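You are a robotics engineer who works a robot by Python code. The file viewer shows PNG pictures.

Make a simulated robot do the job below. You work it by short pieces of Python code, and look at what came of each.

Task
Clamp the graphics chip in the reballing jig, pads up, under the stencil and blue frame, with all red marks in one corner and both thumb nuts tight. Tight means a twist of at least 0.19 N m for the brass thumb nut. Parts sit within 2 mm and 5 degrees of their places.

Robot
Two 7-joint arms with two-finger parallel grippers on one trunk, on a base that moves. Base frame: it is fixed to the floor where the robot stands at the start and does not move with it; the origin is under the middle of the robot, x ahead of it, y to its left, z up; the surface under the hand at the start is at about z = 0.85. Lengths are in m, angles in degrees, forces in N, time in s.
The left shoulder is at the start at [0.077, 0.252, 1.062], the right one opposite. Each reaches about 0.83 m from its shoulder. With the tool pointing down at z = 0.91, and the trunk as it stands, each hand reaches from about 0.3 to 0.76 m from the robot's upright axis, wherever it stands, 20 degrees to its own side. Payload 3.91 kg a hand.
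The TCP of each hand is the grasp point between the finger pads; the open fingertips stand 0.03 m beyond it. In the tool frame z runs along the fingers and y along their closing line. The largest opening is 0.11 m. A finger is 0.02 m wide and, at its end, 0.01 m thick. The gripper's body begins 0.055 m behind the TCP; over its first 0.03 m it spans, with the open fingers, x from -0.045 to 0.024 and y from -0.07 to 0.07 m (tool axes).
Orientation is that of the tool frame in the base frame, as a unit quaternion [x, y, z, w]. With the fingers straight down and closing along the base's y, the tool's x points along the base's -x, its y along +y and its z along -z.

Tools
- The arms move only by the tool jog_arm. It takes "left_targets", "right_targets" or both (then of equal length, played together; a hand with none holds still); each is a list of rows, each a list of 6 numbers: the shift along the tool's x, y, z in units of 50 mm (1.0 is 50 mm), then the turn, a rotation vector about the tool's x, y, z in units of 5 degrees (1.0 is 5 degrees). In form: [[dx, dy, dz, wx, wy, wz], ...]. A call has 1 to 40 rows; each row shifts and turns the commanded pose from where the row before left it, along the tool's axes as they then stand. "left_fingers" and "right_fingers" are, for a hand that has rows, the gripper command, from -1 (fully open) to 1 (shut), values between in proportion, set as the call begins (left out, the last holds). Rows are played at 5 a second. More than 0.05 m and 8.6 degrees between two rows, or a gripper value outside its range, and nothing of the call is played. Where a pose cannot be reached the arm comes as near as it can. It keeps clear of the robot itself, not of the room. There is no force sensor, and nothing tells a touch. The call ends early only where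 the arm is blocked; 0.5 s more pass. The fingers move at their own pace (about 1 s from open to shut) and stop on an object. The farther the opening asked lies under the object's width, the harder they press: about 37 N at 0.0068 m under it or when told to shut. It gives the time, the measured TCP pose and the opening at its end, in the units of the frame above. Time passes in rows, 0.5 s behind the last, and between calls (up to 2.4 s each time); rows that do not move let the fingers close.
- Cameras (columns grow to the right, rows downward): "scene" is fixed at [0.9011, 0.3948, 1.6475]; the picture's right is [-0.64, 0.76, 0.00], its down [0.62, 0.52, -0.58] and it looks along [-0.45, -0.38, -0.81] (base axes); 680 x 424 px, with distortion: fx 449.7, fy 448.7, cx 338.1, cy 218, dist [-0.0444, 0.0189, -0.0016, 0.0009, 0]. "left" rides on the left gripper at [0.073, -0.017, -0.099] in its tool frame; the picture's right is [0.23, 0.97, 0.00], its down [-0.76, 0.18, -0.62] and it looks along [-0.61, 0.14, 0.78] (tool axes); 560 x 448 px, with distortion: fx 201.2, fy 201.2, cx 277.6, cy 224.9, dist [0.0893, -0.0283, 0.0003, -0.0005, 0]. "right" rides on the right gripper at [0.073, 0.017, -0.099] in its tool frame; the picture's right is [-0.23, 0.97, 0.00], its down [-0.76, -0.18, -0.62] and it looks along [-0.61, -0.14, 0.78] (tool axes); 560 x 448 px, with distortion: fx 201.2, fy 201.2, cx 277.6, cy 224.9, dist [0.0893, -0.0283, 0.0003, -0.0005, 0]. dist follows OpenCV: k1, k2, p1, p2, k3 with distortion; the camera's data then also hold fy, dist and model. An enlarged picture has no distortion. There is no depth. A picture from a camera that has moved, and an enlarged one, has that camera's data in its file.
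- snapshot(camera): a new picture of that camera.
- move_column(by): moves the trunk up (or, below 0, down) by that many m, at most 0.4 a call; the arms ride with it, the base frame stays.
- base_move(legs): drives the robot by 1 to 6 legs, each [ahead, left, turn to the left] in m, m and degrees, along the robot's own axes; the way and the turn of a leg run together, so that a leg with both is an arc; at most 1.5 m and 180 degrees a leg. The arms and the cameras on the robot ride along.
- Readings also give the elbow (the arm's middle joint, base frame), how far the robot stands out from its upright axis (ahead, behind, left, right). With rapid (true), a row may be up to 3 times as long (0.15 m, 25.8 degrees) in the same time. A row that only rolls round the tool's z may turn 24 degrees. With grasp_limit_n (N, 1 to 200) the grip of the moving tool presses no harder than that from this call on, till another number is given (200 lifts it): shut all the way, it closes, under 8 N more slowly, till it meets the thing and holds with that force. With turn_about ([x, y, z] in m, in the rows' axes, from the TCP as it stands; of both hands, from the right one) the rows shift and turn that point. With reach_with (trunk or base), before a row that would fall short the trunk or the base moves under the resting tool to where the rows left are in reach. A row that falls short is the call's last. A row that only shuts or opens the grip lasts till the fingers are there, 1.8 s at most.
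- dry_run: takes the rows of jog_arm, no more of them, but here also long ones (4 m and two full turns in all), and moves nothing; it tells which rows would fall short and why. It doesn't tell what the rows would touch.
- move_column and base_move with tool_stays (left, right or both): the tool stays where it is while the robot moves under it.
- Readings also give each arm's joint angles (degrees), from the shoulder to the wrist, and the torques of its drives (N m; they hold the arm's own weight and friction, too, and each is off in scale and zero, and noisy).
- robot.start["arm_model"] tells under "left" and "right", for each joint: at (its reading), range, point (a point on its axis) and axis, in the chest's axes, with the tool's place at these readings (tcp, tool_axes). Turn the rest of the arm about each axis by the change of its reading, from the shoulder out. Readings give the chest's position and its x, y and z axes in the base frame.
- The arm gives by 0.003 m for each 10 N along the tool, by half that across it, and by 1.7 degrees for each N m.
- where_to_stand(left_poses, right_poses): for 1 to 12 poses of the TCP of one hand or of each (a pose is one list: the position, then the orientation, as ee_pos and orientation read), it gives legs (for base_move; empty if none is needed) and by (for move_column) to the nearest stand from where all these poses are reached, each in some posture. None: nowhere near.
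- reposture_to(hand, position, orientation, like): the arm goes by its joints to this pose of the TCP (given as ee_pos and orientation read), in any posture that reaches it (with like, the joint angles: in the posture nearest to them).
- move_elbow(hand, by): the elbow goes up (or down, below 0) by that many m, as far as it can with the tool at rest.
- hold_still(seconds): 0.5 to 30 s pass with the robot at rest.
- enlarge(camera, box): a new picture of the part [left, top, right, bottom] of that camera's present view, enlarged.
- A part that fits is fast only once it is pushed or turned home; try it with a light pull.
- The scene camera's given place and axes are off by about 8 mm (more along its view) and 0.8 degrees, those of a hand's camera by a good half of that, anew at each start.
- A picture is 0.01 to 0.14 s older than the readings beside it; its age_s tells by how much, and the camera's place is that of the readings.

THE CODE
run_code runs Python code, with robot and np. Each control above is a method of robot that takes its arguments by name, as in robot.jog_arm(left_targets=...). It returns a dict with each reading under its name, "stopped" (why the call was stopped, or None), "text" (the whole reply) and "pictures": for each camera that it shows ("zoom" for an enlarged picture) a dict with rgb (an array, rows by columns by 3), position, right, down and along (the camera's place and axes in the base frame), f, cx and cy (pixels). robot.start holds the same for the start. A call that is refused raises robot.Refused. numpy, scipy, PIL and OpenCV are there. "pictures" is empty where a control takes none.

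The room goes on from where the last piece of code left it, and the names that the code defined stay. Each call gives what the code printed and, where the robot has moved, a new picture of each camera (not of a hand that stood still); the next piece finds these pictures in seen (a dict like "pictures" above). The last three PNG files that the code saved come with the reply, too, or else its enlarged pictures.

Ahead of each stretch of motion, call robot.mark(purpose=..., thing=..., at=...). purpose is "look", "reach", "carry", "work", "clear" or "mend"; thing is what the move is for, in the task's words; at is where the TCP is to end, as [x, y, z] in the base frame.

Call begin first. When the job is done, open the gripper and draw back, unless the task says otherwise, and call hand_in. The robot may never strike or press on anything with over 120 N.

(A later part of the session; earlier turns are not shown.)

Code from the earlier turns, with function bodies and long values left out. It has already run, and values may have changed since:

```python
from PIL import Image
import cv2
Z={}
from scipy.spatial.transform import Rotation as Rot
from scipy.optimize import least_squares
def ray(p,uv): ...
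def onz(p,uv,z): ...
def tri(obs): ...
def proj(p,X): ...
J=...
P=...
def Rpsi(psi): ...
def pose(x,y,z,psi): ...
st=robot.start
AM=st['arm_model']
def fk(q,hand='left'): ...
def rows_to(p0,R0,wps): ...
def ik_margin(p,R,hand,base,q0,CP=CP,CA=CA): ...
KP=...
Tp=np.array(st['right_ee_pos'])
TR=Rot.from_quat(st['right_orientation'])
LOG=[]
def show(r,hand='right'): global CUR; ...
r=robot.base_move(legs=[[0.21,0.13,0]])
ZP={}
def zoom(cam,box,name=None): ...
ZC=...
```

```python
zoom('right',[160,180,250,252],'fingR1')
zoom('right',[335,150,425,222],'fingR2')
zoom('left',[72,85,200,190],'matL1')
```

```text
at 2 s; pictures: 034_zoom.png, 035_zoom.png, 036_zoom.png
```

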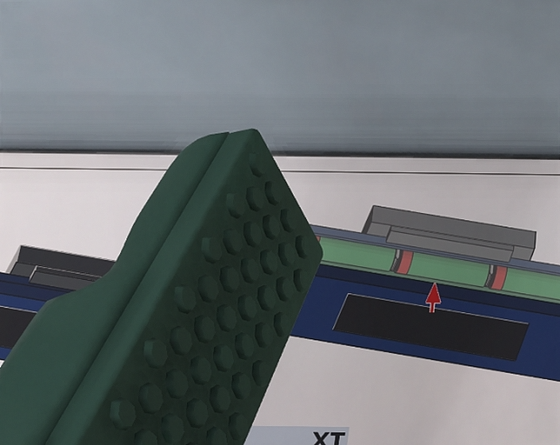

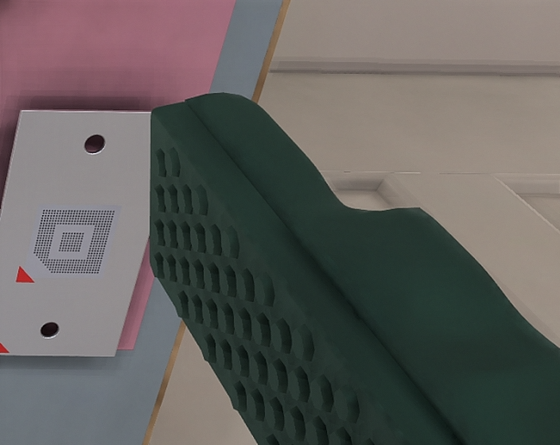

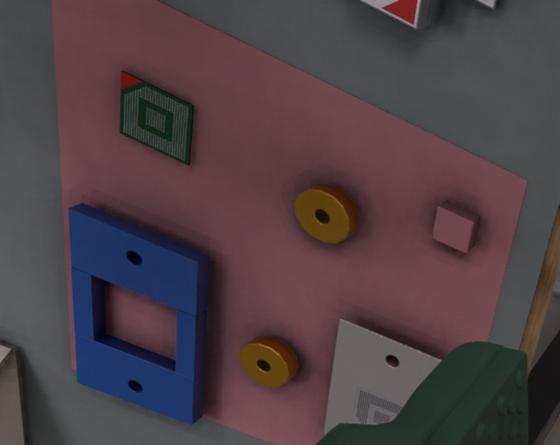

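```python
OBS=[]  # (point, picture name, uv)
def add(pic,**kw):
    for k,v in kw.items(): OBS.append((k,pic,v))
for k,v in J.items():
    for n,uv in zip(['jigS','jigL','jigR'],v): OBS.append((k,n,uv))
for k,v in P.items():
    for n,uv in v: OBS.append((k,n,uv))
add('jigS',Apo=(181,128),pmm=(334,156),pmp=(376,199),ppp=(329,229),ppm=(287,187))
add('jigR1',sA=(153,221),sB=(451,225),Bpp=(438,356),Bmp=(500,83),Bmi=(407,82),Bpi=(355,355),Amo=(111,79),Ami=(206,80),Api=(174,353),Apo=(90,352),pmm=(247,173),pmp=(331,173),ppp=(314,276),ppm=(236,276))
add('jigL1',sA=(69,156),sB=(361,312),Bpp=(413,426),Bmp=(446,224),Bmi=(360,177),Bpi=(335,388),Amo=(70,12),Ami=(165,66),Api=(159,295),Apo=(69,250),pmm=(225,173),pmp=(304,213),ppp=(296,298),ppm=(219,260))
add('matR1',nut1=(302,165),nut2=(237,335),fh1=(136,281),fh2=(128,399),sh1=(355,282),sh2=(326,399),s_a=(308,261),s_r=(279,415),s_c=(366,416),c_red=(118,114),c_l=(114,175),c_b=(171,177),c_r=(177,117),f_a=(85,259),f_b=(188,260),f_c=(173,416),f_d=(82,415),mat1=(488,37),mat2=(63,408),mat3=(64,32),blk=(408,103))
add('matL1',nut1=(322,216),nut2=(264,365),fh1=(134,257),fh2=(135,386),sh1=(392,361),s_a=(340,319),c_red=(121,70),c_l=(120,132),c_b=(190,164),c_r=(193,104),f_a=(69,209),f_b=(198,260),f_c=(192,422),f_d=(77,382),mat1=(528,181),blk=(437,205))
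add('sten',s_c=(244,379)); add('matS',mat3=(387,12))
ZG={}
for k in ['sA','sB']:ZG[k]='stud'
for k in ['Bpp','Bmp','Bmi','Bpi','Amo','Ami','Api','Apo']:ZG[k]='jig'
for k in ['pmm','pmp','ppp','ppm']:ZG[k]='ped'
for k in ['nut1','nut2']:ZG[k]='nut'
for k in ['fh1','fh2','f_a','f_b','f_c','f_d']:ZG[k]='frame'
for k in ['sh1','sh2','s_a','s_b','s_r','s_c']:ZG[k]='sten'
for k in ['c_red','c_l','c_b','c_r']:ZG[k]='chip'
for k in ['mat1','mat2','mat3']:ZG[k]='mat'
ZG['blk']='blk'
FING=[('fingL1',(410,70),(0.01,-0.055,0.03)),('fingL1',(411,163),(-0.01,-0.055,0.03)),('fingL2',(161,45),(0.01,0.055,0.03)),('fingL2',(119,122),(-0.01,0.055,0.03)),
('fingR1',(257,128),(0.01,-0.055,0.03)),('fingR1',(324,255),(-0.01,-0.055,0.03)),('fingR2',(151,111),(0.01,0.055,0.03)),('fingR2',(150,265),(-0.01,0.055,0.03))]
def toolpose(rd,cam): return np.array(rd[cam+'_ee_pos']),Rot.from_quat(rd[cam+'_orientation'])
for n,uv,X in FING:
    p,R=toolpose(ZP[n],ZC[n]);o,d=ray(Z[n],uv);o=R.inv().apply(o-p);d=R.inv().apply(d);print(n,o,o+d*(X[1]-o[1])/d[1],o+d*(0.03-o[2])/d[2])
def corr(p,cam,rd,cc,pe=None):
    # cc: mount correction (shift in camera axes, turn in camera axes); pe: error of the pose reading (base axes)
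    Rc=np.stack([p['right'],p['down'],p['along']],1);U,_,Vt=np.linalg.svd(Rc);Rc=U@Vt
    pos=p['position']+Rc@cc[:3];Rc=Rc@Rot.from_rotvec(cc[3:]).as_matrix()
    if pe is not None:
        t=np.array(rd[cam+'_ee_pos']);Re=Rot.from_rotvec(pe[3:]).as_matrix()
        pos=t+pe[:3]+Re@(pos-t);Rc=Re@Rc
    q={k:v for k,v in p.items()};q.update(position=pos,right=Rc[:,0],down=Rc[:,1],along=Rc[:,2]);return q
CC={c:np.zeros(6) for c in['scene','left','right']};PE={};PT={}
def ba(spos=0.0006,srot=0.1,verbose=True,extra=None):
    names=sorted({o[0] for o in OBS});pics=sorted({o[1] for o in OBS})
    keys=sorted({(ZC[n],ZP[n]['t']) for n in pics if ZC[n]!='scene'})
    gs=sorted({ZG.get(n,n) for n in names})
    X0={}
    for n in names:
        ob=[(Z[b],uv) for a,b,uv in OBS if a==n]
        X0[n]=PT[n] if n in PT else (tri(ob)[0] if len(ob)>1 else onz(ob[0][0],ob[0][1],0.87))
    x0=np.r_[CC['scene'],CC['left'],CC['right'],np.concatenate([PE.get(k,np.zeros(6)) for k in keys]),np.concatenate([X0[n][:2] for n in names]),[np.mean([X0[n][2] for n in names if ZG.get(n,n)==g]) for g in gs]]
    byp={b:([names.index(a) for a,bb,uv in OBS if bb==b],np.array([uv for a,bb,uv in OBS if bb==b],float)) for b in pics}
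    gi=[gs.index(ZG.get(n,n)) for n in names]
    def un(x):
        cc=dict(scene=x[:6],left=x[6:12],right=x[12:18]);i=18
        pe={k:x[i+6*j:i+6*j+6] for j,k in enumerate(keys)};i+=6*len(keys)
        xy=x[i:i+2*len(names)].reshape(-1,2);z=x[i+2*len(names):]
        return cc,pe,np.c_[xy,z[gi]]
    def f(x,det=False):
        cc,pe,X=un(x);out=[];D=[]
        for b in pics:
            c=ZC[b];p=corr(Z[b],c,ZP[b],cc[c],pe.get((c,ZP[b]['t'])) if c!='scene' else None)
            e=proj(p,X[byp[b][0]])-byp[b][1];out.append(e.ravel()/1.0)
            if det: D+=[(b,names[i],ee.round(1)) for i,ee in zip(byp[b][0],e) if np.linalg.norm(ee)>2.5]
        if det: return D
        out+=[cc['scene'][:3]/0.006,cc['scene'][3:]/np.radians(0.5)]
        for c in['left','right']: out+=[cc[c][:3]/0.003,cc[c][3:]/np.radians(0.3)]
        for k in keys: out+=[pe[k][:3]/spos,pe[k][3:]/np.radians(srot)]
        if extra: out.append(extra(cc,pe,dict(zip(names,X))))
        return np.concatenate(out)
    s=least_squares(f,x0,x_scale=1e-3,loss='soft_l1',f_scale=2.0)
    cc,pe,X=un(s.x);CC.update(cc);PE.update(pe);PT.update(dict(zip(names,X)))
    if verbose:
        print('rms',np.sqrt(np.mean(s.fun**2)),'out',f(s.x,True))
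        for c in cc: print(c,(cc[c][:3]*1000).round(1),np.degrees(cc[c][3:]).round(2))
        for k in pe: print(k,(pe[k][:3]*1000).round(1),np.degrees(pe[k][3:]).round(2))
        print({g:round(X[gi.index(i),2],4) for i,g in enumerate(gs)})
    return s
s=ba()
for k in sorted(PT):print(k,PT[k])
```

```text
fingL1 [ 0.0738 -0.0174 -0.098 ] [ 0.0092 -0.055   0.0281] [ 0.0082 -0.0556  0.03  ]
fingL1 [ 0.0738 -0.0174 -0.098 ] [-0.01   -0.055   0.0282] [-0.0112 -0.0555  0.03  ]
fingL2 [ 0.0738 -0.0174 -0.098 ] [0.0093 0.055  0.0278] [0.0082 0.0563 0.03  ]
fingL2 [ 0.0738 -0.0174 -0.098 ] [-0.0101  0.055   0.0276] [-0.0117  0.0564  0.03  ]
fingR1 [ 0.0742  0.0162 -0.0987] [ 0.0102 -0.055   0.0278] [ 0.0091 -0.0563  0.03  ]
fingR1 [ 0.0742  0.0162 -0.0987] [-0.0089 -0.055   0.0274] [-0.0106 -0.0565  0.03  ]
fingR2 [ 0.0742  0.0162 -0.0987] [0.0093 0.055  0.0295] [0.009  0.0552 0.03  ]
fingR2 [ 0.0742  0.0162 -0.0987] [-0.0095  0.055   0.0291] [-0.0101  0.0553  0.03  ]
rms 0.813099731380647 out [('jigL1', 'pmp', array([-0.5,  2.6])), ('jigS', 'pmm', array([ 3.5, -2.2])), ('jigS', 'ppp', array([-2.5,  3.5])), ('matR', 'f_a', array([7. , 0.6]))]
scene [-1.7  7.5 12.5] [-0.21 -0.09 -0.11]
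left [ 0.6  1.  -1.7] [ 0.27 -0.13  0.19]
right [-0.2  0.6 -0.6] [ 0.21 -0.26  0.05]
('left', 0.0) [ 0.3 -0.4 -0.1] [-0.02  0.04 -0.04]
('left', 2.2) [-0.3  0.4  0.1] [ 0.02 -0.01  0.01]
('right', 0.0) [-0.2  0.  -0.1] [-0.02  0.04 -0.  ]
('right', 2.2) [ 0.2 -0.   0.1] [ 0.01 -0.01 -0.02]
{'blk': np.float64(0.8622), 'chip': np.float64(0.8538), 'frame': np.float64(0.8668), 'jig': np.float64(0.8755), 'mat': np.float64(0.8517), 'nut': np.float64(0.8659), 'ped': np.float64(0.8728), 'sten': np.float64(0.8646), 'stud': np.float64(0.8954)}
Ami [0.54   0.1296 0.8755]
Amo [0.5343 0.1066 0.8755]
Api [0.5948 0.1159 0.8755]
Apo [0.5891 0.0927 0.8755]
Bmi [0.5527 0.1792 0.8755]
Bmp [0.5582 0.2022 0.8755]
Bpi [0.6077 0.1655 0.8755]
Bpp [0.613  0.1883 0.8755]
blk [0.6888 0.187  0.8622]
c_b [0.6988 0.0697 0.8538]
c_l [0.6909 0.0422 0.8538]
c_r [0.6714 0.0779 0.8538]
c_red [0.6631 0.0501 0.8538]
f_a [0.7269 0.018  0.8668]
f_b [0.7402 0.072  0.8668]
f_c [0.8362 0.048  0.8668]
f_d [ 0.8231 -0.006   0.8668]
fh1 [0.745  0.0421 0.8668]
fh2 [0.8186 0.0233 0.8668]
mat1 [0.6716 0.2254 0.8517]
mat2 [ 0.8248 -0.0186  0.8517]
mat3 [0.6222 0.0327 0.8517]
nut1 [0.7046 0.1342 0.8659]
nut2 [0.7915 0.0923 0.8659]
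pmm [0.5609 0.1393 0.8728]
pmp [0.5657 0.1605 0.8728]
ppm [0.5819 0.1345 0.8728]
ppp [0.5866 0.1555 0.8728]
sA [0.5645 0.1106 0.8954]
sB [0.583  0.1841 0.8954]
s_a [0.7566 0.1346 0.8646]
s_b [0.7699 0.1876 0.8646]
s_c [0.8661 0.1634 0.8646]
s_r [0.8524 0.1105 0.8646]
sh1 [0.7745 0.1583 0.8646]
sh2 [0.848  0.1396 0.8646]
at 2 s; pictures: none, as the robot has not moved
```

```python
def crop(name,box,s,out,gam=1.0,grid=10):
    p=Z[name] if isinstance(name,str) else name
    im=p['rgb'][box[1]:box[3],box[0]:box[2]].astype(float)/255
    im=(im**gam*255).astype(np.uint8)
    im=cv2.resize(im,None,fx=s,fy=s,interpolation=cv2.INTER_CUBIC)
    if grid:
        for x in range(-(-box[0]//grid)*grid,box[2],grid):
            X=int((x-box[0]+0.5)*s);cv2.line(im,(X,0),(X,6),(255,255,0),1)
            if x%(2*grid)==0: cv2.putText(im,str(x),(X-12,18),0,0.4,(255,255,0),1)
        for y in range(-(-box[1]//grid)*grid,box[3],grid):
            Y=int((y-box[1]+0.5)*s);cv2.line(im,(0,Y),(6,Y),(255,255,0),1)
            if y%(2*grid)==0: cv2.putText(im,str(y),(8,Y+4),0,0.4,(255,255,0),1)
    if out: Image.fromarray(im).save(out)
    return im
crop('jigS',[250,115,420,280],5,'a.png',0.55)
crop('jigR1',[190,125,380,320],5,'b.png',0.55)
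crop('jigR',[195,150,390,300],5,'c.png',0.55);
```

```text
at 2 s; pictures: a.png, b.png, c.png
```

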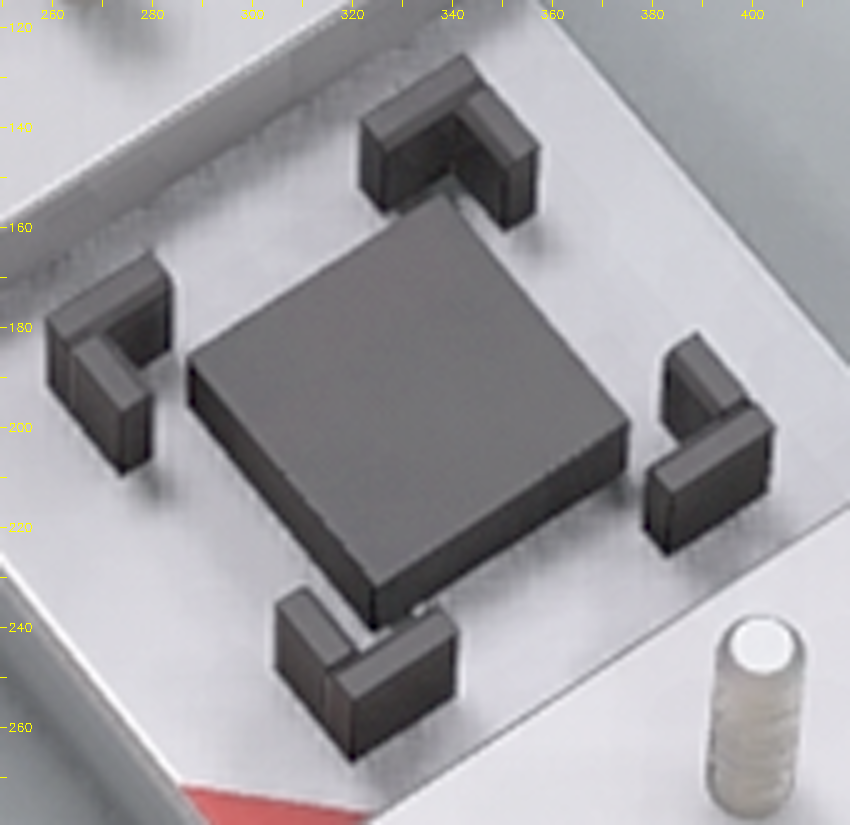

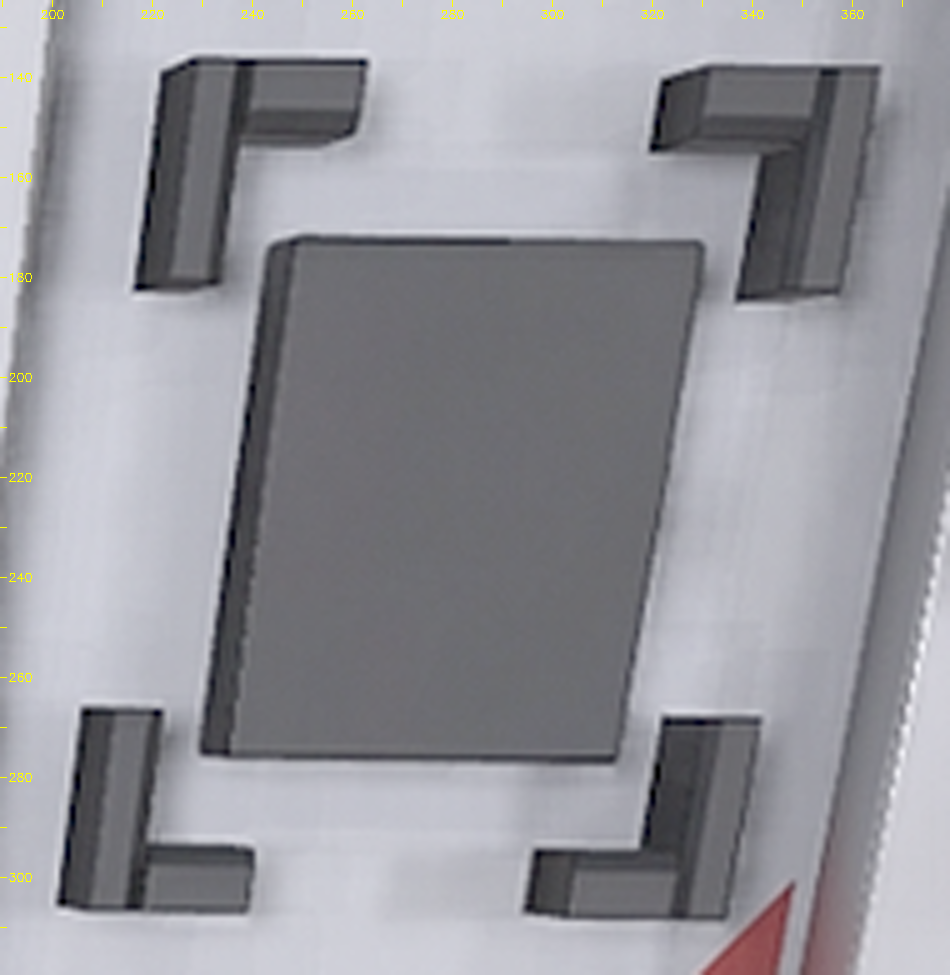

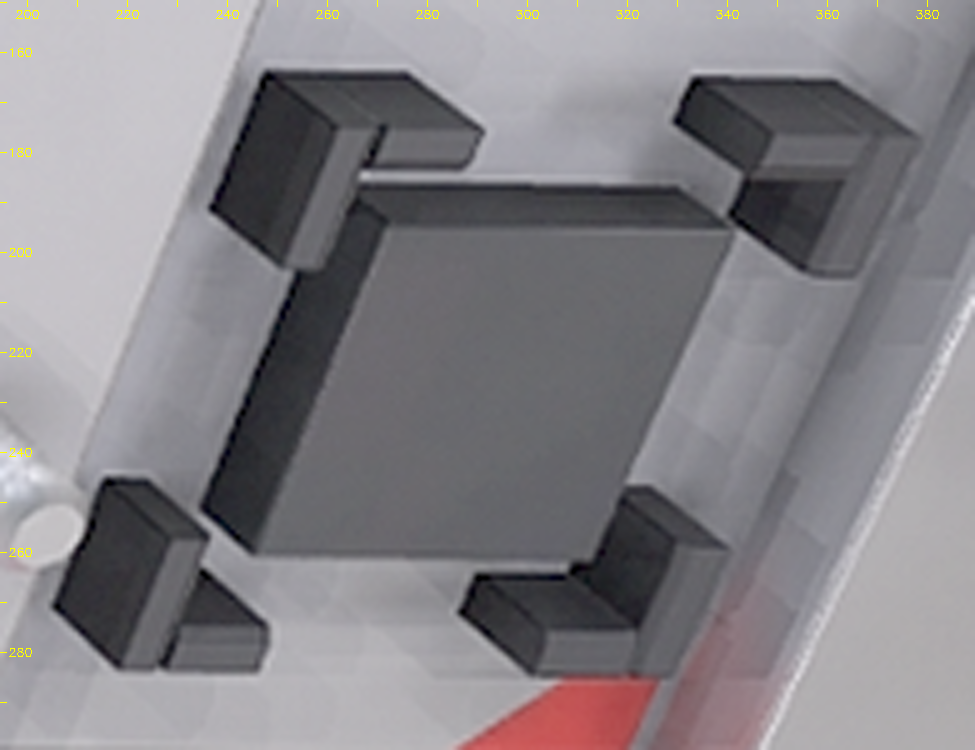

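```python
def rm(pic,*names):
    OBS[:]=[o for o in OBS if not(o[1]==pic and o[0] in names)]
def cp(off,s,**kw): return {k:(off[0]+v[0]/s-0.5,off[1]+v[1]/s-0.5) for k,v in kw.items()}
for n in['jigS','jigR1']: rm(n,'pmm','pmp','ppp','ppm')
rm('matR','f_a')
add('jigS',**cp((250,115),5,pmm=(443,193),pmp=(629,422),ppp=(376,585),ppm=(188,359),gmm=(464,53),gmp=(775,424),gpp=(354,698),gpm=(47,318)))
add('jigR1',**cp((190,125),5,pmm=(298,241),pmp=(705,244),ppp=(617,758),ppm=(233,753),gmm=(197,58),gmp=(880,66),gpp=(727,918),gpm=(92,910)))
add('jigR',**cp((195,150),5,pmm=(388,226),pmp=(735,229),ppm=(255,553),gmm=(335,126),gmp=(920,136),gpp=(673,677),gpm=(122,668)))
for k in['gmm','gmp','gpp','gpm']:ZG[k]='guide'
s=ba()
def C(n):
    c=ZC[n];return corr(Z[n],c,ZP[n],CC[c],PE.get((c,ZP[n]['t'])) if c!='scene' else None)
JC=(PT['sA']+PT['sB'])/2;U=(PT['sB']-PT['sA']);print('studs',np.linalg.norm(U));U/=np.linalg.norm(U);XP=np.array([U[1],-U[0],0]);print(JC,np.degrees(np.arctan2(U[1],U[0])))
def jl(X): return np.array([(X-JC)@XP,(X-JC)@U,X[2]])*1000
for k in['gmm','gmp','gpp','gpm','pmm','pmp','ppp','ppm','Amo','Ami','Api','Apo','Bmi','Bmp','Bpi','Bpp']:print(k,jl(PT[k]).round(1))
zg=PT['gmm'][2]
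for k,uv in cp((190,125),5,armA=(368,60),armB=(712,66),armC=(574,916),armD=(250,912),e1=(172,290),e2=(218,285)).items():print(k,jl(onz(C('jigR1'),uv,zg)).round(1))
def drop(n,X,uv):
    p=C(n);s=least_squares(lambda h:(proj(p,X-[0,0,h[0]])[0]-uv),[0.005]);return round(s.x[0]*1000,2),s.fun.round(1)
print('ped h',drop('jigS',PT['ppp'],(324.5,240.9)),'guide h',drop('jigS',PT['gpp'],(320.1,266.9)))
for a,b in[('c_red','c_l'),('c_l','c_b'),('c_b','c_r'),('c_r','c_red'),('fh1','fh2'),('sh1','sh2'),('s_a','s_b'),('s_a','s_r'),('f_a','f_b'),('f_a','f_d')]:
    d=PT[b]-PT[a];print(a,b,round(np.linalg.norm(d)*1000,2),round(np.degrees(np.arctan2(d[1],d[0])),2))
crop('frame',[380,150,540,410],4,'a.png',0.7);crop('chip',[160,90,410,330],4,'b.png',0.7);crop('matL1',[60,190,460,445],2.5,'c.png',0.6);
```

```text
rms 0.6164953976798198 out [('jigL1', 'pmp', array([-0.9,  3.1])), ('jigS', 'Bpp', array([-0.2,  2.5]))]
scene [-0.7  6.3 12.7] [-0.32 -0.16 -0.07]
left [ 0.6  1.  -1.6] [ 0.22 -0.14  0.18]
right [-0.2  0.7 -0.4] [ 0.18 -0.24  0.06]
('left', 0.0) [ 0.3 -0.4 -0.1] [-0.02  0.05 -0.03]
('left', 2.2) [-0.3  0.4  0.2] [ 0.02 -0.02  0.01]
('right', 0.0) [-0.2  0.  -0.1] [-0.03  0.04 -0.01]
('right', 2.2) [ 0.2 -0.   0.1] [ 0.02 -0.02 -0.01]
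{'blk': np.float64(0.8625), 'chip': np.float64(0.8539), 'frame': np.float64(0.8672), 'guide': np.float64(0.8755), 'jig': np.float64(0.8755), 'mat': np.float64(0.8519), 'nut': np.float64(0.8661), 'ped': np.float64(0.873), 'sten': np.float64(0.8649), 'stud': np.float64(0.8955)}
studs 0.07588671320193706
[0.5742 0.1474 0.8955] 75.84759982533721
gmm [-17.7 -17.8 875.5]
gmp [-17.7  17.7 875.5]
gpp [ 17.6  17.7 875.5]
gpm [ 17.6 -17.6 875.5]
pmm [-10.7 -10.7 873. ]
pmp [-10.9  10.8 873. ]
ppp [ 10.7  10.9 873. ]
ppm [ 10.9 -10.5 873. ]
Amo [-28.2 -49.2 875.5]
Ami [-28.3 -25.5 875.5]
Api [ 28.2 -25.4 875.5]
Apo [ 28.3 -49.3 875.5]
Bmi [-28.2  25.8 875.5]
Bmp [-28.4  49.4 875.5]
Bpi [ 28.5  25.9 875.5]
Bpp [ 28.   49.3 875.5]
armA [-17.7  -8.8 875.5]
armB [-17.6   9.  875.5]
armC [ 17.6   9.3 875.5]
armD [ 17.6  -8.8 875.5]
e1 [ -8.5 -17.5 875.5]
e2 [ -8.8 -15.1 875.5]
ped h (np.float64(6.42), array([0.4, 0. ])) guide h (np.float64(9.24), array([0.4, 0. ]))
c_red c_l 28.89 -15.88
c_l c_b 28.61 74.0
c_b c_r 28.66 163.41
c_r c_red 28.97 -106.46
fh1 fh2 75.88 -14.35
sh1 sh2 75.81 -14.27
s_a s_b 54.62 75.95
s_a s_r 98.71 -14.13
f_a f_b 55.23 76.21
f_a f_d 99.15 -14.23
at 2 s; pictures: a.png, b.png, c.png
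```

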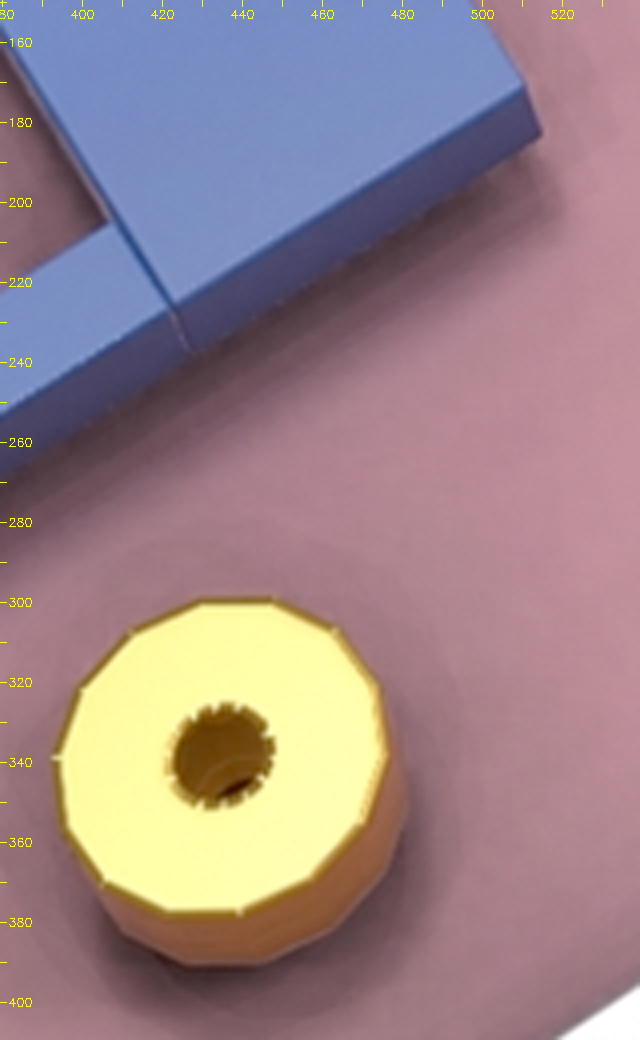

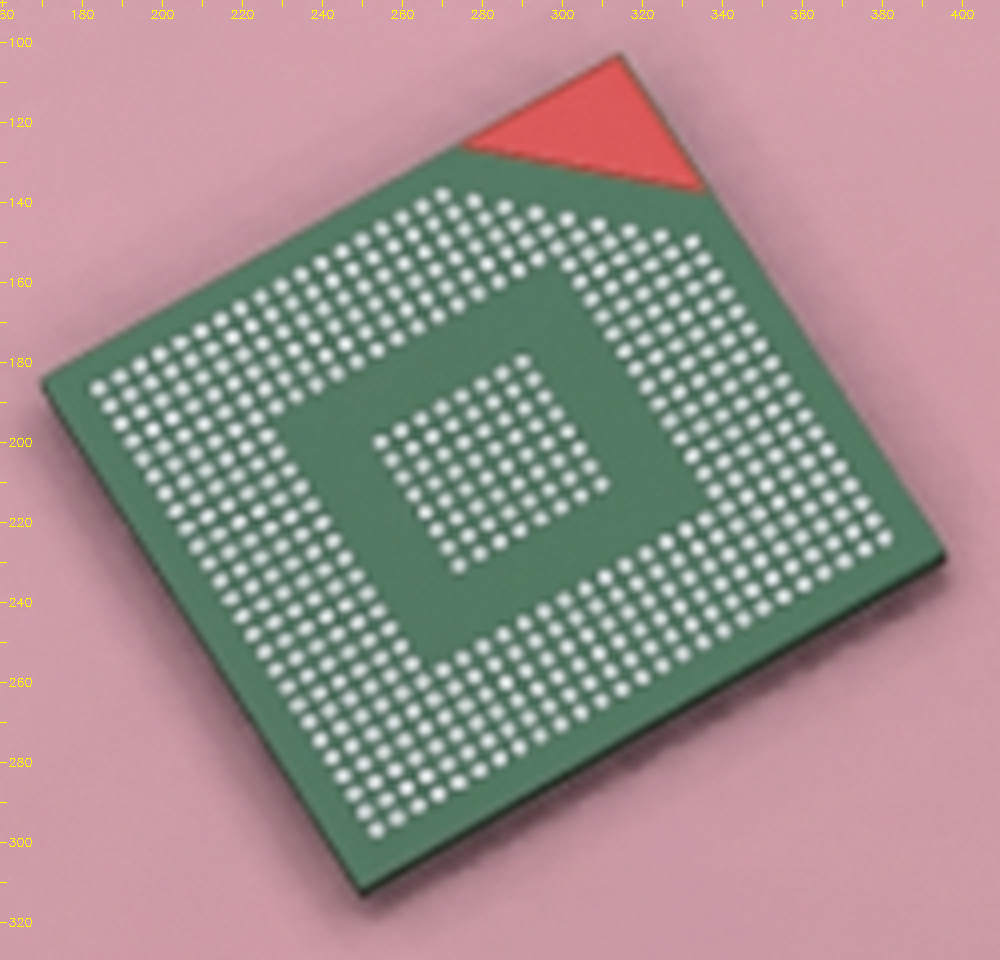

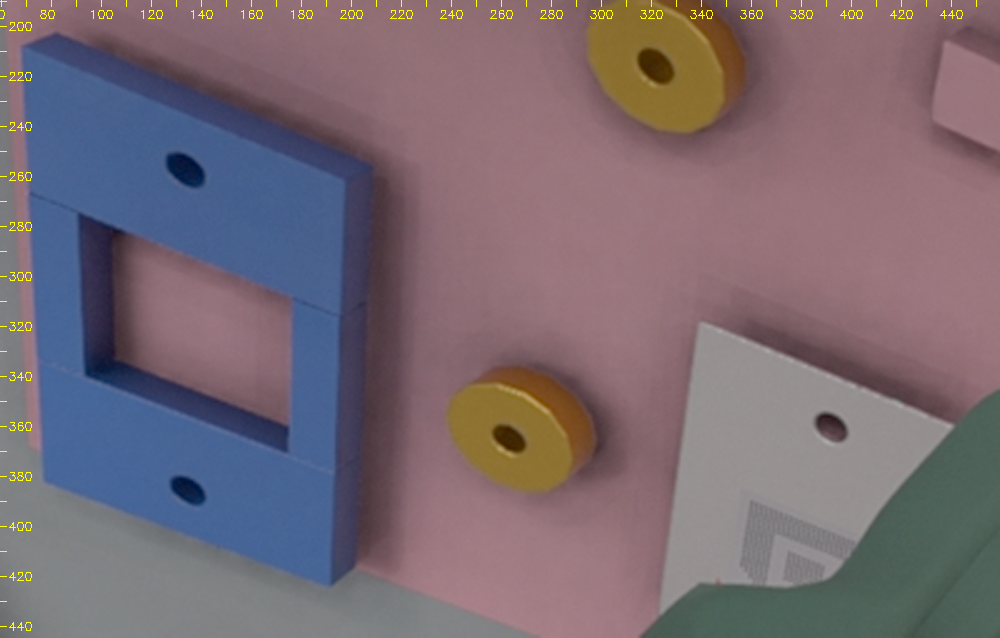

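```python
from scipy.spatial.transform import Slerp
from scipy.interpolate import CubicSpline,PchipInterpolator
def camR(p):
    Rc=np.stack([p['right'],p['down'],p['along']],1);U_,_,Vt=np.linalg.svd(Rc);return Rot.from_matrix(U_@Vt)
# nominal mount of the right camera in its tool frame
a=np.array([-0.23,0.97,0]);
for rd,p in[(st,st['pictures']['right']),(CUR,Z['jigR1'])]:
    t,R=toolpose(rd,'right');print(R.inv().apply(p['position']-t),(R.inv()*camR(p)).as_matrix().T.round(4).tolist())
print(st['pictures']['left']['position'],Z['jigL1']['position'],st['pictures']['right']['position'],Z['jigR1']['position'])
def RT(psi,tau=0): return Rpsi(psi)*Rot.from_euler('y',tau,degrees=True)
def gapcmd(g): return float(np.clip(1-2*g/0.11,-1,1))
CMD=[np.array([0.6320,0.0381,1.1766]),-0.34,0.0];CMDR=Rot.from_quat(CUR['right_orientation'])
def plan(wps,vmax=0.04,wmax=8.2,nmin=2,ease=2.5):
    # wps: [(pos,psi,tau),...]; smooth curve from the commanded pose, eased at both ends
    K=np.array([[*CMD[0],CMD[1],CMD[2]]]+[[*p,a,b] for p,a,b in wps],float)
    d=np.maximum(np.linalg.norm(np.diff(K[:,:3],axis=0),axis=1)/vmax,np.hypot(np.diff(K[:,3]),np.diff(K[:,4]))/wmax)+1e-6
    s=np.r_[0,np.cumsum(d)];sp=PchipInterpolator(s,K)
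    ss=np.linspace(0,s[-1],800);Q=sp(ss)
    dd=np.maximum(np.linalg.norm(np.diff(Q[:,:3],axis=0),axis=1)/vmax,np.hypot(np.diff(Q[:,3]),np.diff(Q[:,4]))/wmax)+1e-9
    L=np.r_[0,np.cumsum(dd)]
    n=nmin
    while True:
        k=np.arange(n)+0.5;w=np.minimum(1,np.minimum(k,n-k)/ease)
        if w.sum()>=L[-1]:break
        n+=1
    u=np.cumsum(w)/w.sum()*L[-1]
    return sp(np.interp(u,L,ss))
def play(Q,grip=None,lim=None,hold=0,dry=False,**kw):
    global CMDR
    poses=[(q[:3],RT(q[3],q[4])) for q in Q]
    rows=rows_to(CMD[0],CMDR,poses)+[[0.0]*6]*hold
    if dry: print(len(rows),robot.dry_run(right_targets=rows)['text']);return
    a=dict(right_targets=rows,**kw)
    if grip is not None:a['right_fingers']=grip
    if lim is not None:a['grasp_limit_n']=lim
    r=robot.jog_arm(**a)
    CMD[:]=[Q[-1][:3].copy(),Q[-1][3],Q[-1][4]];CMDR=poses[-1][1]
    show(r);print('  rows',len(rows),'cmd',CMD[0],round(CMD[1],2),CMD[2])
    if r['stopped'] or 'short' in r['text']: print(r['text'])
    return r
CH=np.mean([PT[k] for k in['c_red','c_l','c_b','c_r']],0);print(CH)
TAU=11
def tcp_for_chip(c,psi,ztip,off=-0.005):
    corner=np.array([c[0],c[1],ztip])+Rpsi(psi).apply([off,0,0])
    return corner-RT(psi,TAU).apply([-0.01,0,0.03])
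h=tcp_for_chip(CH,-106.2,0.852+0.03);print(h)
Q=plan([(h+[0,0,0.03],-100,10.5),(h,-106.2,TAU)])
play(Q,dry=True)
robot.mark(purpose='reach',thing='graphics chip',at=list(map(float,h)))
r=play(Q,grip=gapcmd(0.044))
```

```text
[ 0.0726  0.0173 -0.1003] [[-0.2236, 0.9747, -0.0002], [-0.7622, -0.175, -0.6232], [-0.6075, -0.1392, 0.782]]
[ 0.0742  0.0162 -0.0987] [[-0.2252, 0.9743, 0.0008], [-0.7617, -0.1756, -0.6236], [-0.6075, -0.1411, 0.7817]]
[0.3188 0.2312 1.304 ] [0.5298 0.3605 1.3049] [ 0.3492 -0.075   1.2764] [0.5586 0.0549 1.2762]
[0.6815 0.06   0.8539]
[0.6813 0.0592 0.9134]
16 every row is in reach
t 5.9 stopped None pos [0.6813, 0.0585, 0.9142] psi/tilt [-105.92   10.81   -0.04] gap 0.0444 
  q [138.6, 30.7, -102.9, 110.7, -78.9, 70.2, 3.5] tau [16.64, -1.2, 7.1, -3.0, 0.13, -0.08, 0.01] chest [0.2711, 0.1304, 1.0748]
  rows 16 cmd [0.6813 0.0592 0.9134] -106.2 11.0
at 6 s; pictures: scene, right
```

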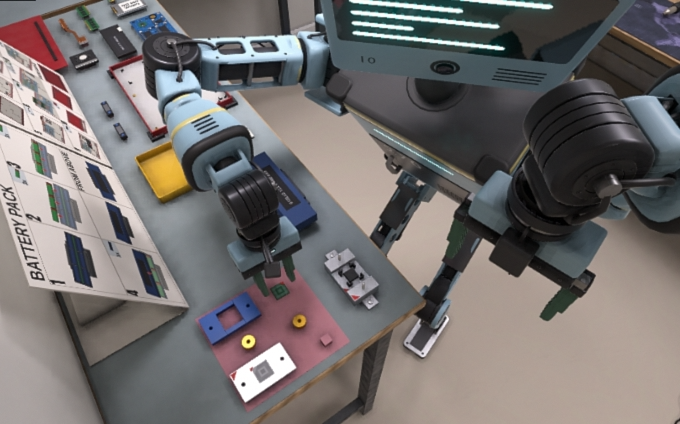

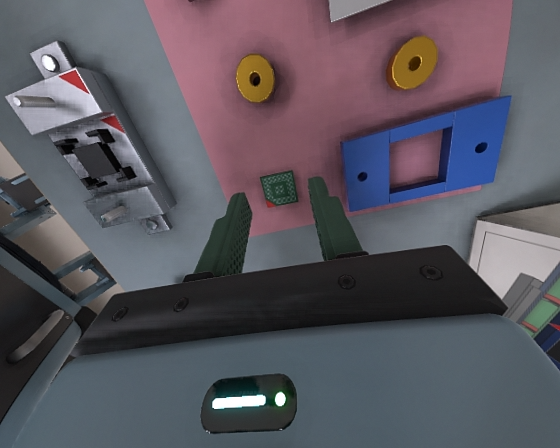

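```python
zoom('right',[220,155,340,235],'chipR2')
zoom('right',[0,35,185,240],'jigR2')
zoom('right',[310,0,520,220],'frameR2')
```

```text
at 6 s; pictures: 040_zoom.png, 041_zoom.png, 042_zoom.png
```

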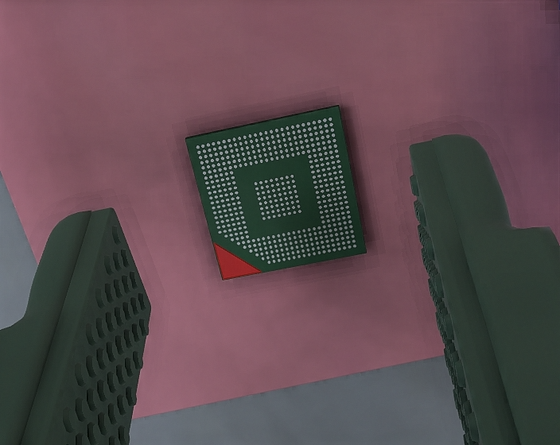

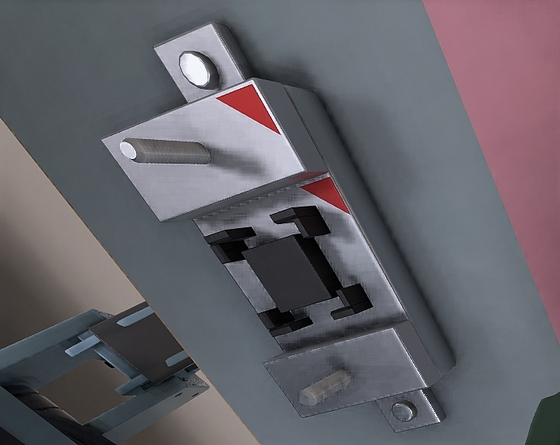

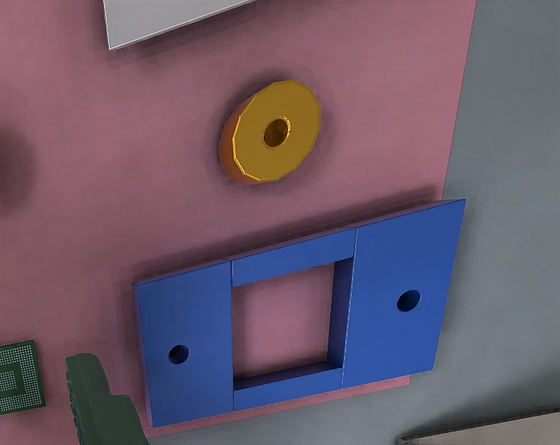

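```python
zoom('right',[205,38,305,118],'nutR2')
zoom('scene',[222,245,335,315],'chipS2')
zoom('left',[60,60,170,150],'chipL2')
p=seen['right'];t,R=toolpose(CUR,'right');print(R.inv().apply(p['position']-t),(R.inv()*camR(p)).as_matrix().T.round(4).tolist())
```

```text
[ 0.0732  0.0183 -0.0991] [[-0.2278, 0.9737, 0.0007], [-0.7634, -0.1781, -0.6208], [-0.6044, -0.1419, 0.7839]]
at 6 s; pictures: 043_zoom.png, 044_zoom.png, 045_zoom.png
```

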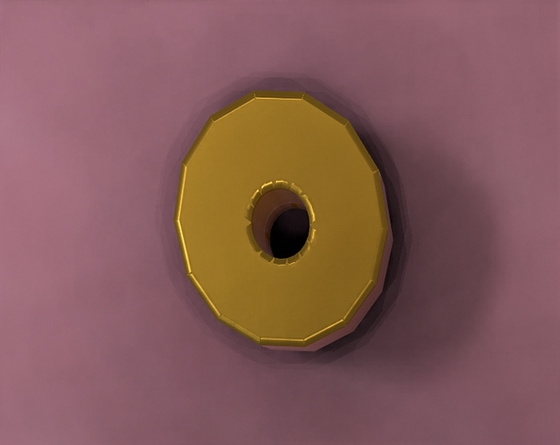

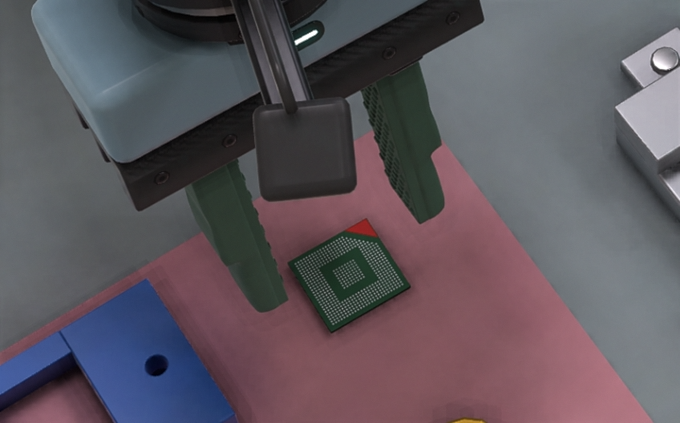

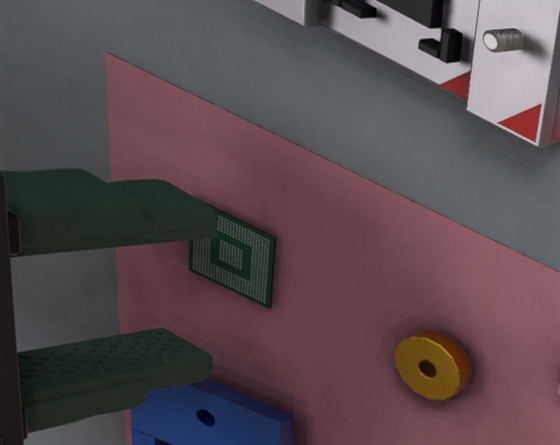

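```python
add('chipR2',c_r=(186,138.5),c_b=(339.5,106.5),c_l=(366,253),c_red=(222.5,279.5))
add('jigR2',sB=(128,150),Bpp=(251,78),Bmp=(102,139),Bmi=(161,221),Bpi=(303,173),Amo=(302,418),Apo=(427,386),Api=(394,328),Ami=(264,364),pmp=(242,251),ppp=(294,235),ppm=(332,297),pmm=(281,312))
add('frameR2',nut2=(277,131),fh1=(179,354),fh2=(409,300),f_b=(138,284),f_c=(466,199),f_d=(433,370),f_a=(153,427),s_a=(109,49),mat2=(408,386))
add('nutR2',nut1=(281,222))
add('chipS2',c_red=(367,218),c_l=(289,263),c_b=(332,331),c_r=(410,286),fh1=(156,365),f_a=(147,279),mat3=(417,114)) ; rm('chipS2','mat3')
s=ba()
for k in['c_red','c_l','c_b','c_r','sA','sB','nut1','nut2']:print(k,PT[k])
def draw(name,pts,out=None,s=2,col=(255,255,0),lines=(),im=None,gam=0.8):
    p=C(name)
    if im is None: im=cv2.resize(((p['rgb']/255.)**gam*255).astype(np.uint8),None,fx=s,fy=s,interpolation=cv2.INTER_CUBIC)
    for uv in proj(p,np.array(pts)) if len(pts) else []:
        cv2.drawMarker(im,tuple(int(round((c+0.5)*s-0.5)) for c in uv),col,cv2.MARKER_CROSS,9,1)
    for L in lines:
        uv=(proj(p,np.array(L))+0.5)*s-0.5;cv2.polylines(im,[np.round(uv*16).astype(np.int32)],True,col,1,cv2.LINE_AA,4)
    if out:Image.fromarray(im).save(out)
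    return im
def tips(t,R,g):
    return [t+R.apply([[x,sg*(g/2+y),0.03] for x,y in[(-.01,0),(.01,0),(.01,.01),(-.01,.01)]]) for sg in(-1,1)]
for n,o in[('chipR2','a.png'),('chipS2','b.png'),('chipL2','c.png')]:
    draw(n,[PT[k] for k in['c_red','c_l','c_b','c_r']],o,lines=tips(CMD[0],CMDR,0.0444))
```

```text
rms 0.6594265169601233 out [('jigL1', 'pmp', array([-0.8,  3.4])), ('jigR2', 'Bpi', array([ 1.3, -3. ])), ('jigS', 'Bpp', array([0. , 2.7]))]
scene [ 0.1  6.1 12.6] [-0.31 -0.2  -0.02]
left [ 1.   0.2 -1.7] [ 0.22 -0.2   0.17]
right [ 0.2  0.3 -1.2] [ 0.18 -0.41  0.01]
('left', 0.0) [ 0.2 -0.3 -0.1] [-0.03  0.05 -0.04]
('left', 2.2) [-0.3  0.4  0.1] [ 0.02 -0.03  0.01]
('right', 0.0) [-0.4 -0.  -0. ] [0.01 0.05 0.01]
('right', 2.2) [ 0.4  0.  -0.1] [ 0.03 -0.03  0.01]
('right', 5.9) [ 0.  -0.   0.2] [ 0.03  0.07 -0.03]
{'blk': np.float64(0.8617), 'chip': np.float64(0.8533), 'frame': np.float64(0.8665), 'guide': np.float64(0.8749), 'jig': np.float64(0.8748), 'mat': np.float64(0.8514), 'nut': np.float64(0.8655), 'ped': np.float64(0.8723), 'sten': np.float64(0.8641), 'stud': np.float64(0.8949)}
c_red [0.6629 0.0498 0.8533]
c_l [0.6906 0.0417 0.8533]
c_b [0.6987 0.0692 0.8533]
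c_r [0.6712 0.0774 0.8533]
sA [0.5641 0.1103 0.8949]
sB [0.5827 0.184  0.8949]
nut1 [0.7044 0.1339 0.8655]
nut2 [0.7914 0.092  0.8655]
at 6 s; pictures: a.png, b.png, c.png
```

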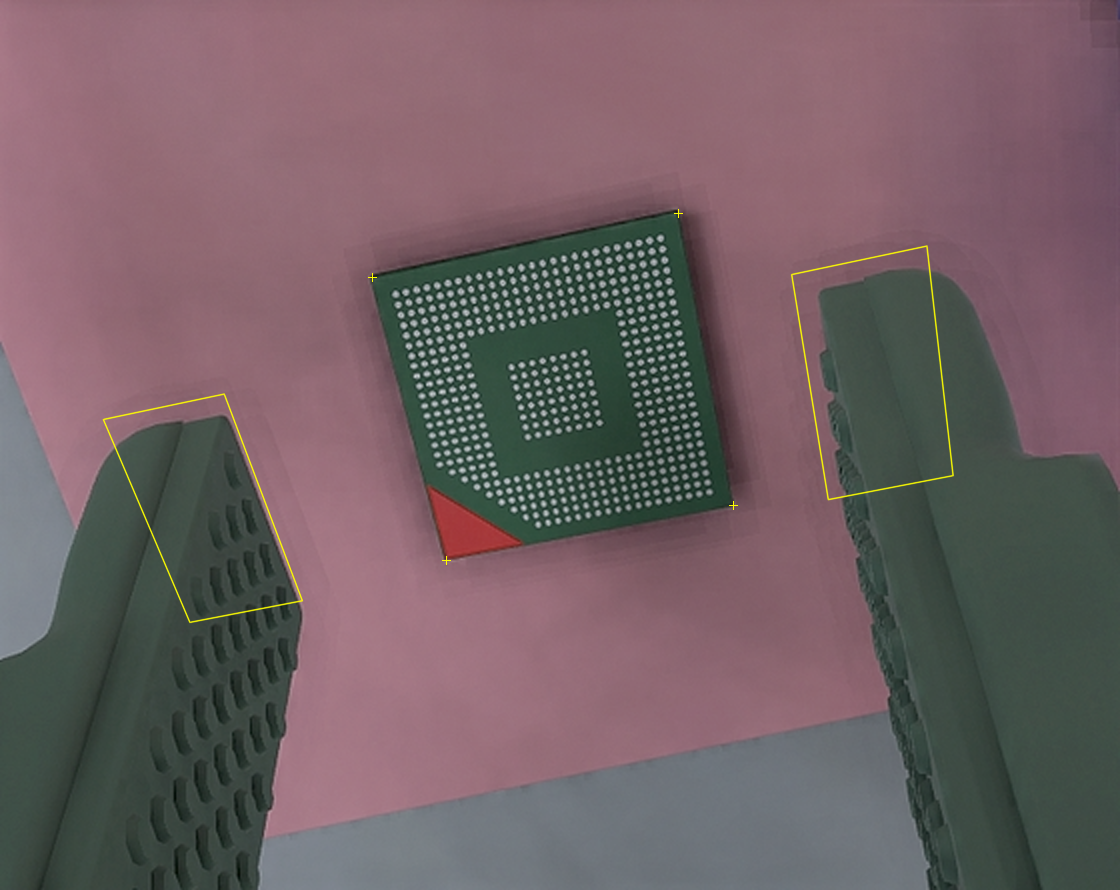

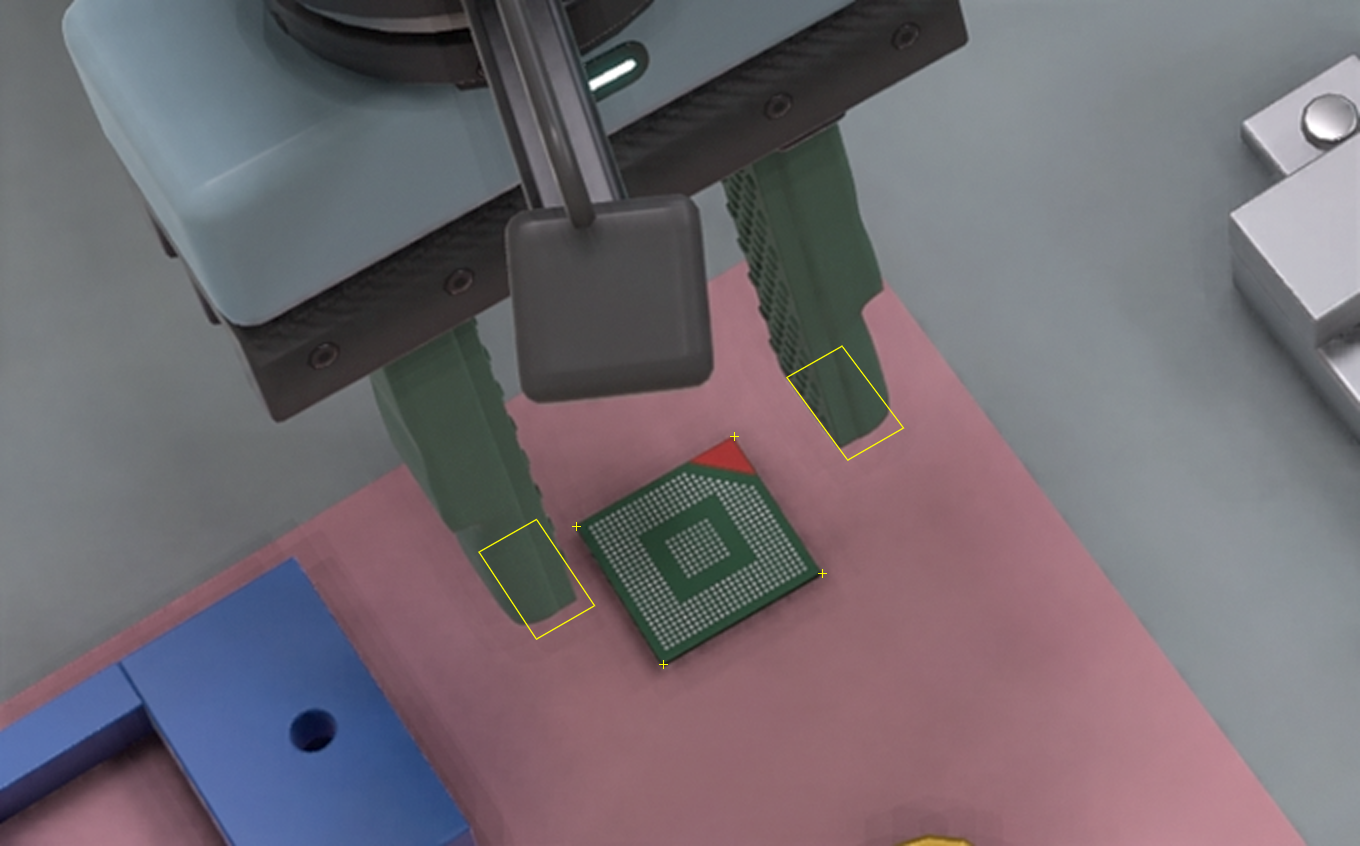

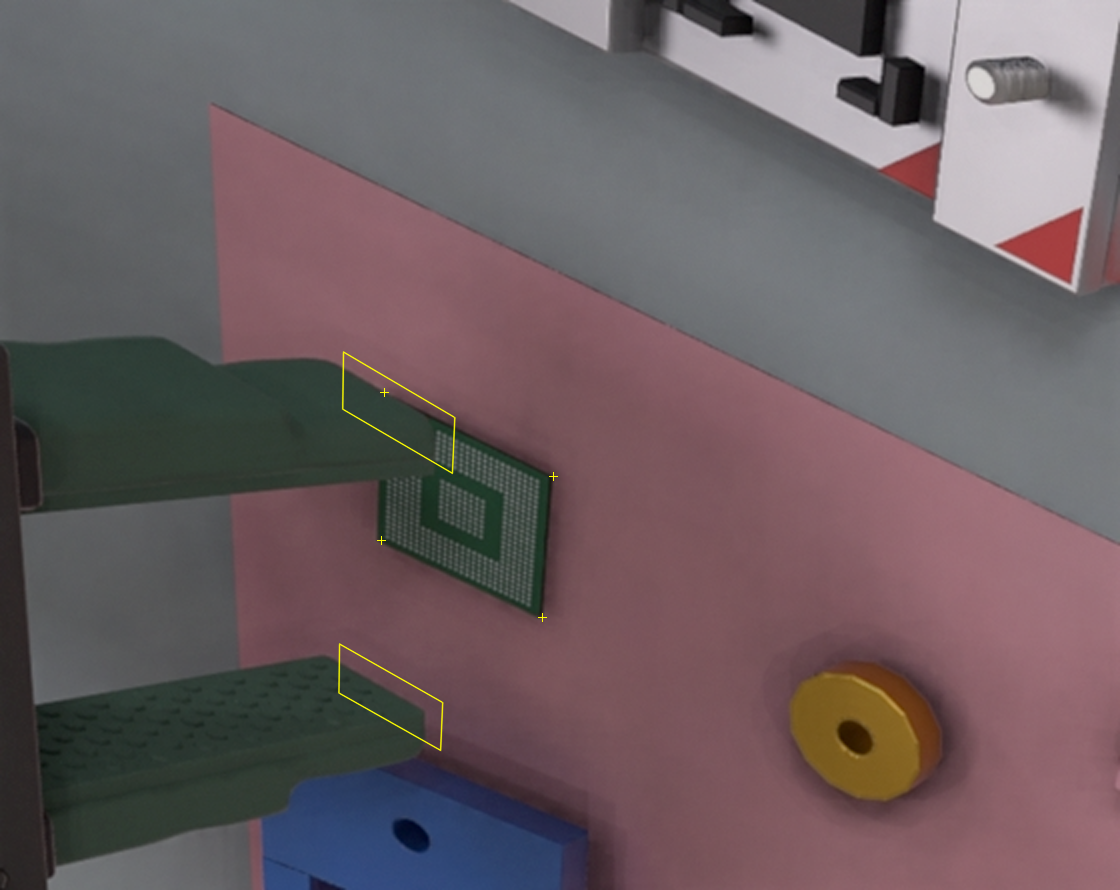

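```python
add('chipL2',c_r=(274.5,238.3),c_b=(269.5,307.5),c_l=(189,270),mat3=(105.3,51.3),nut1=(427,368),fh1=(205.3,417),sB=(491,41.3),Bpp=(538,145),Bpi=(467,109))
s=ba()
T={'m+':[('chipR2',(112.8,207.8)),('chipS2',(420.3,223.3)),('chipL2',(218.3,236.8))],'p+':[('chipR2',(409.8,145.3)),('chipS2',(288.3,298.8)),('chipL2',(211.8,354.8))]}
for k,v in T.items():
    X,e=tri([(C(n),uv) for n,uv in v]);print(k,X,e,CMDR.inv().apply(X-CMD[0]))
for n,uv,y in[('chipR2',(150.8,305.8),-0.023),('chipL2',(162.8,328.3),0.0235)]:
    o,d=ray(C(n),uv);o=CMDR.inv().apply(o-CMD[0]);d=CMDR.inv().apply(d);print(o,o+d*(y-o[1])/d[1],o+d*(0.028-o[2])/d[2])
p=C('chipR2');print(CMDR.inv().apply(p['position']-CMD[0]),(CMDR.inv()*camR(p)).as_matrix().T)
p=Z['chipR2'];print(CMDR.inv().apply(p['position']-CMD[0]),(CMDR.inv()*camR(p)).as_matrix().T)
q=CUR['right_joint angles'];a,b,_=fk(q,'right');print(np.array(CUR['chest position'])+np.array(CUR['chest axes']).T@a)
```

```text
rms 0.6462728546561842 out [('jigL1', 'pmp', array([-0.8,  3.4])), ('jigR2', 'Bpi', array([ 1.3, -2.9])), ('jigS', 'Bpp', array([0. , 2.7]))]
scene [-0.   6.1 12.6] [-0.31 -0.19 -0.01]
left [ 1.1  0.2 -1.7] [ 0.22 -0.19  0.19]
right [ 0.3  0.3 -1.2] [ 0.18 -0.42  0.02]
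('left', 0.0) [ 0.2 -0.4 -0.1] [-0.04  0.05 -0.05]
('left', 2.2) [-0.2  0.3  0.1] [ 0.01 -0.03 -0.  ]
('left', 5.9) [-0.1  0.1  0. ] [0.02 0.   0.02]
('right', 0.0) [-0.4 -0.  -0.1] [0.01 0.05 0.01]
('right', 2.2) [ 0.4 -0.  -0.1] [ 0.03 -0.03  0.01]
('right', 5.9) [ 0.  -0.   0.2] [ 0.03  0.07 -0.03]
{'blk': np.float64(0.8617), 'chip': np.float64(0.8533), 'frame': np.float64(0.8665), 'guide': np.float64(0.8749), 'jig': np.float64(0.8748), 'mat': np.float64(0.8515), 'nut': np.float64(0.8655), 'ped': np.float64(0.8723), 'sten': np.float64(0.8642), 'stud': np.float64(0.8949)}
m+ [0.6643 0.0792 0.888 ] [np.float64(0.1), np.float64(0.3), np.float64(0.4)] [ 0.0094 -0.0219  0.0277]
p+ [0.7083 0.0662 0.888 ] [np.float64(0.1), np.float64(0.1), np.float64(0.0)] [0.0092 0.024  0.0276]
[ 0.0736  0.0189 -0.101 ] [-0.0121 -0.023   0.0315] [-0.0099 -0.0219  0.028 ]
[ 0.3183 -0.2311 -0.3386] [-0.0084  0.0235  0.0262] [-0.01    0.0247  0.028 ]
[ 0.0736  0.0189 -0.101 ] [[-0.2286  0.9735  0.0081]
 [-0.7639 -0.1742 -0.6213]
 [-0.6034 -0.1483  0.7835]]
[ 0.0731  0.0183 -0.0997] [[-0.2231  0.9748  0.0015]
 [-0.7622 -0.1735 -0.6237]
 [-0.6077 -0.1402  0.7817]]
[0.683  0.0584 0.9149]
at 6 s; pictures: none, as the robot has not moved
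```

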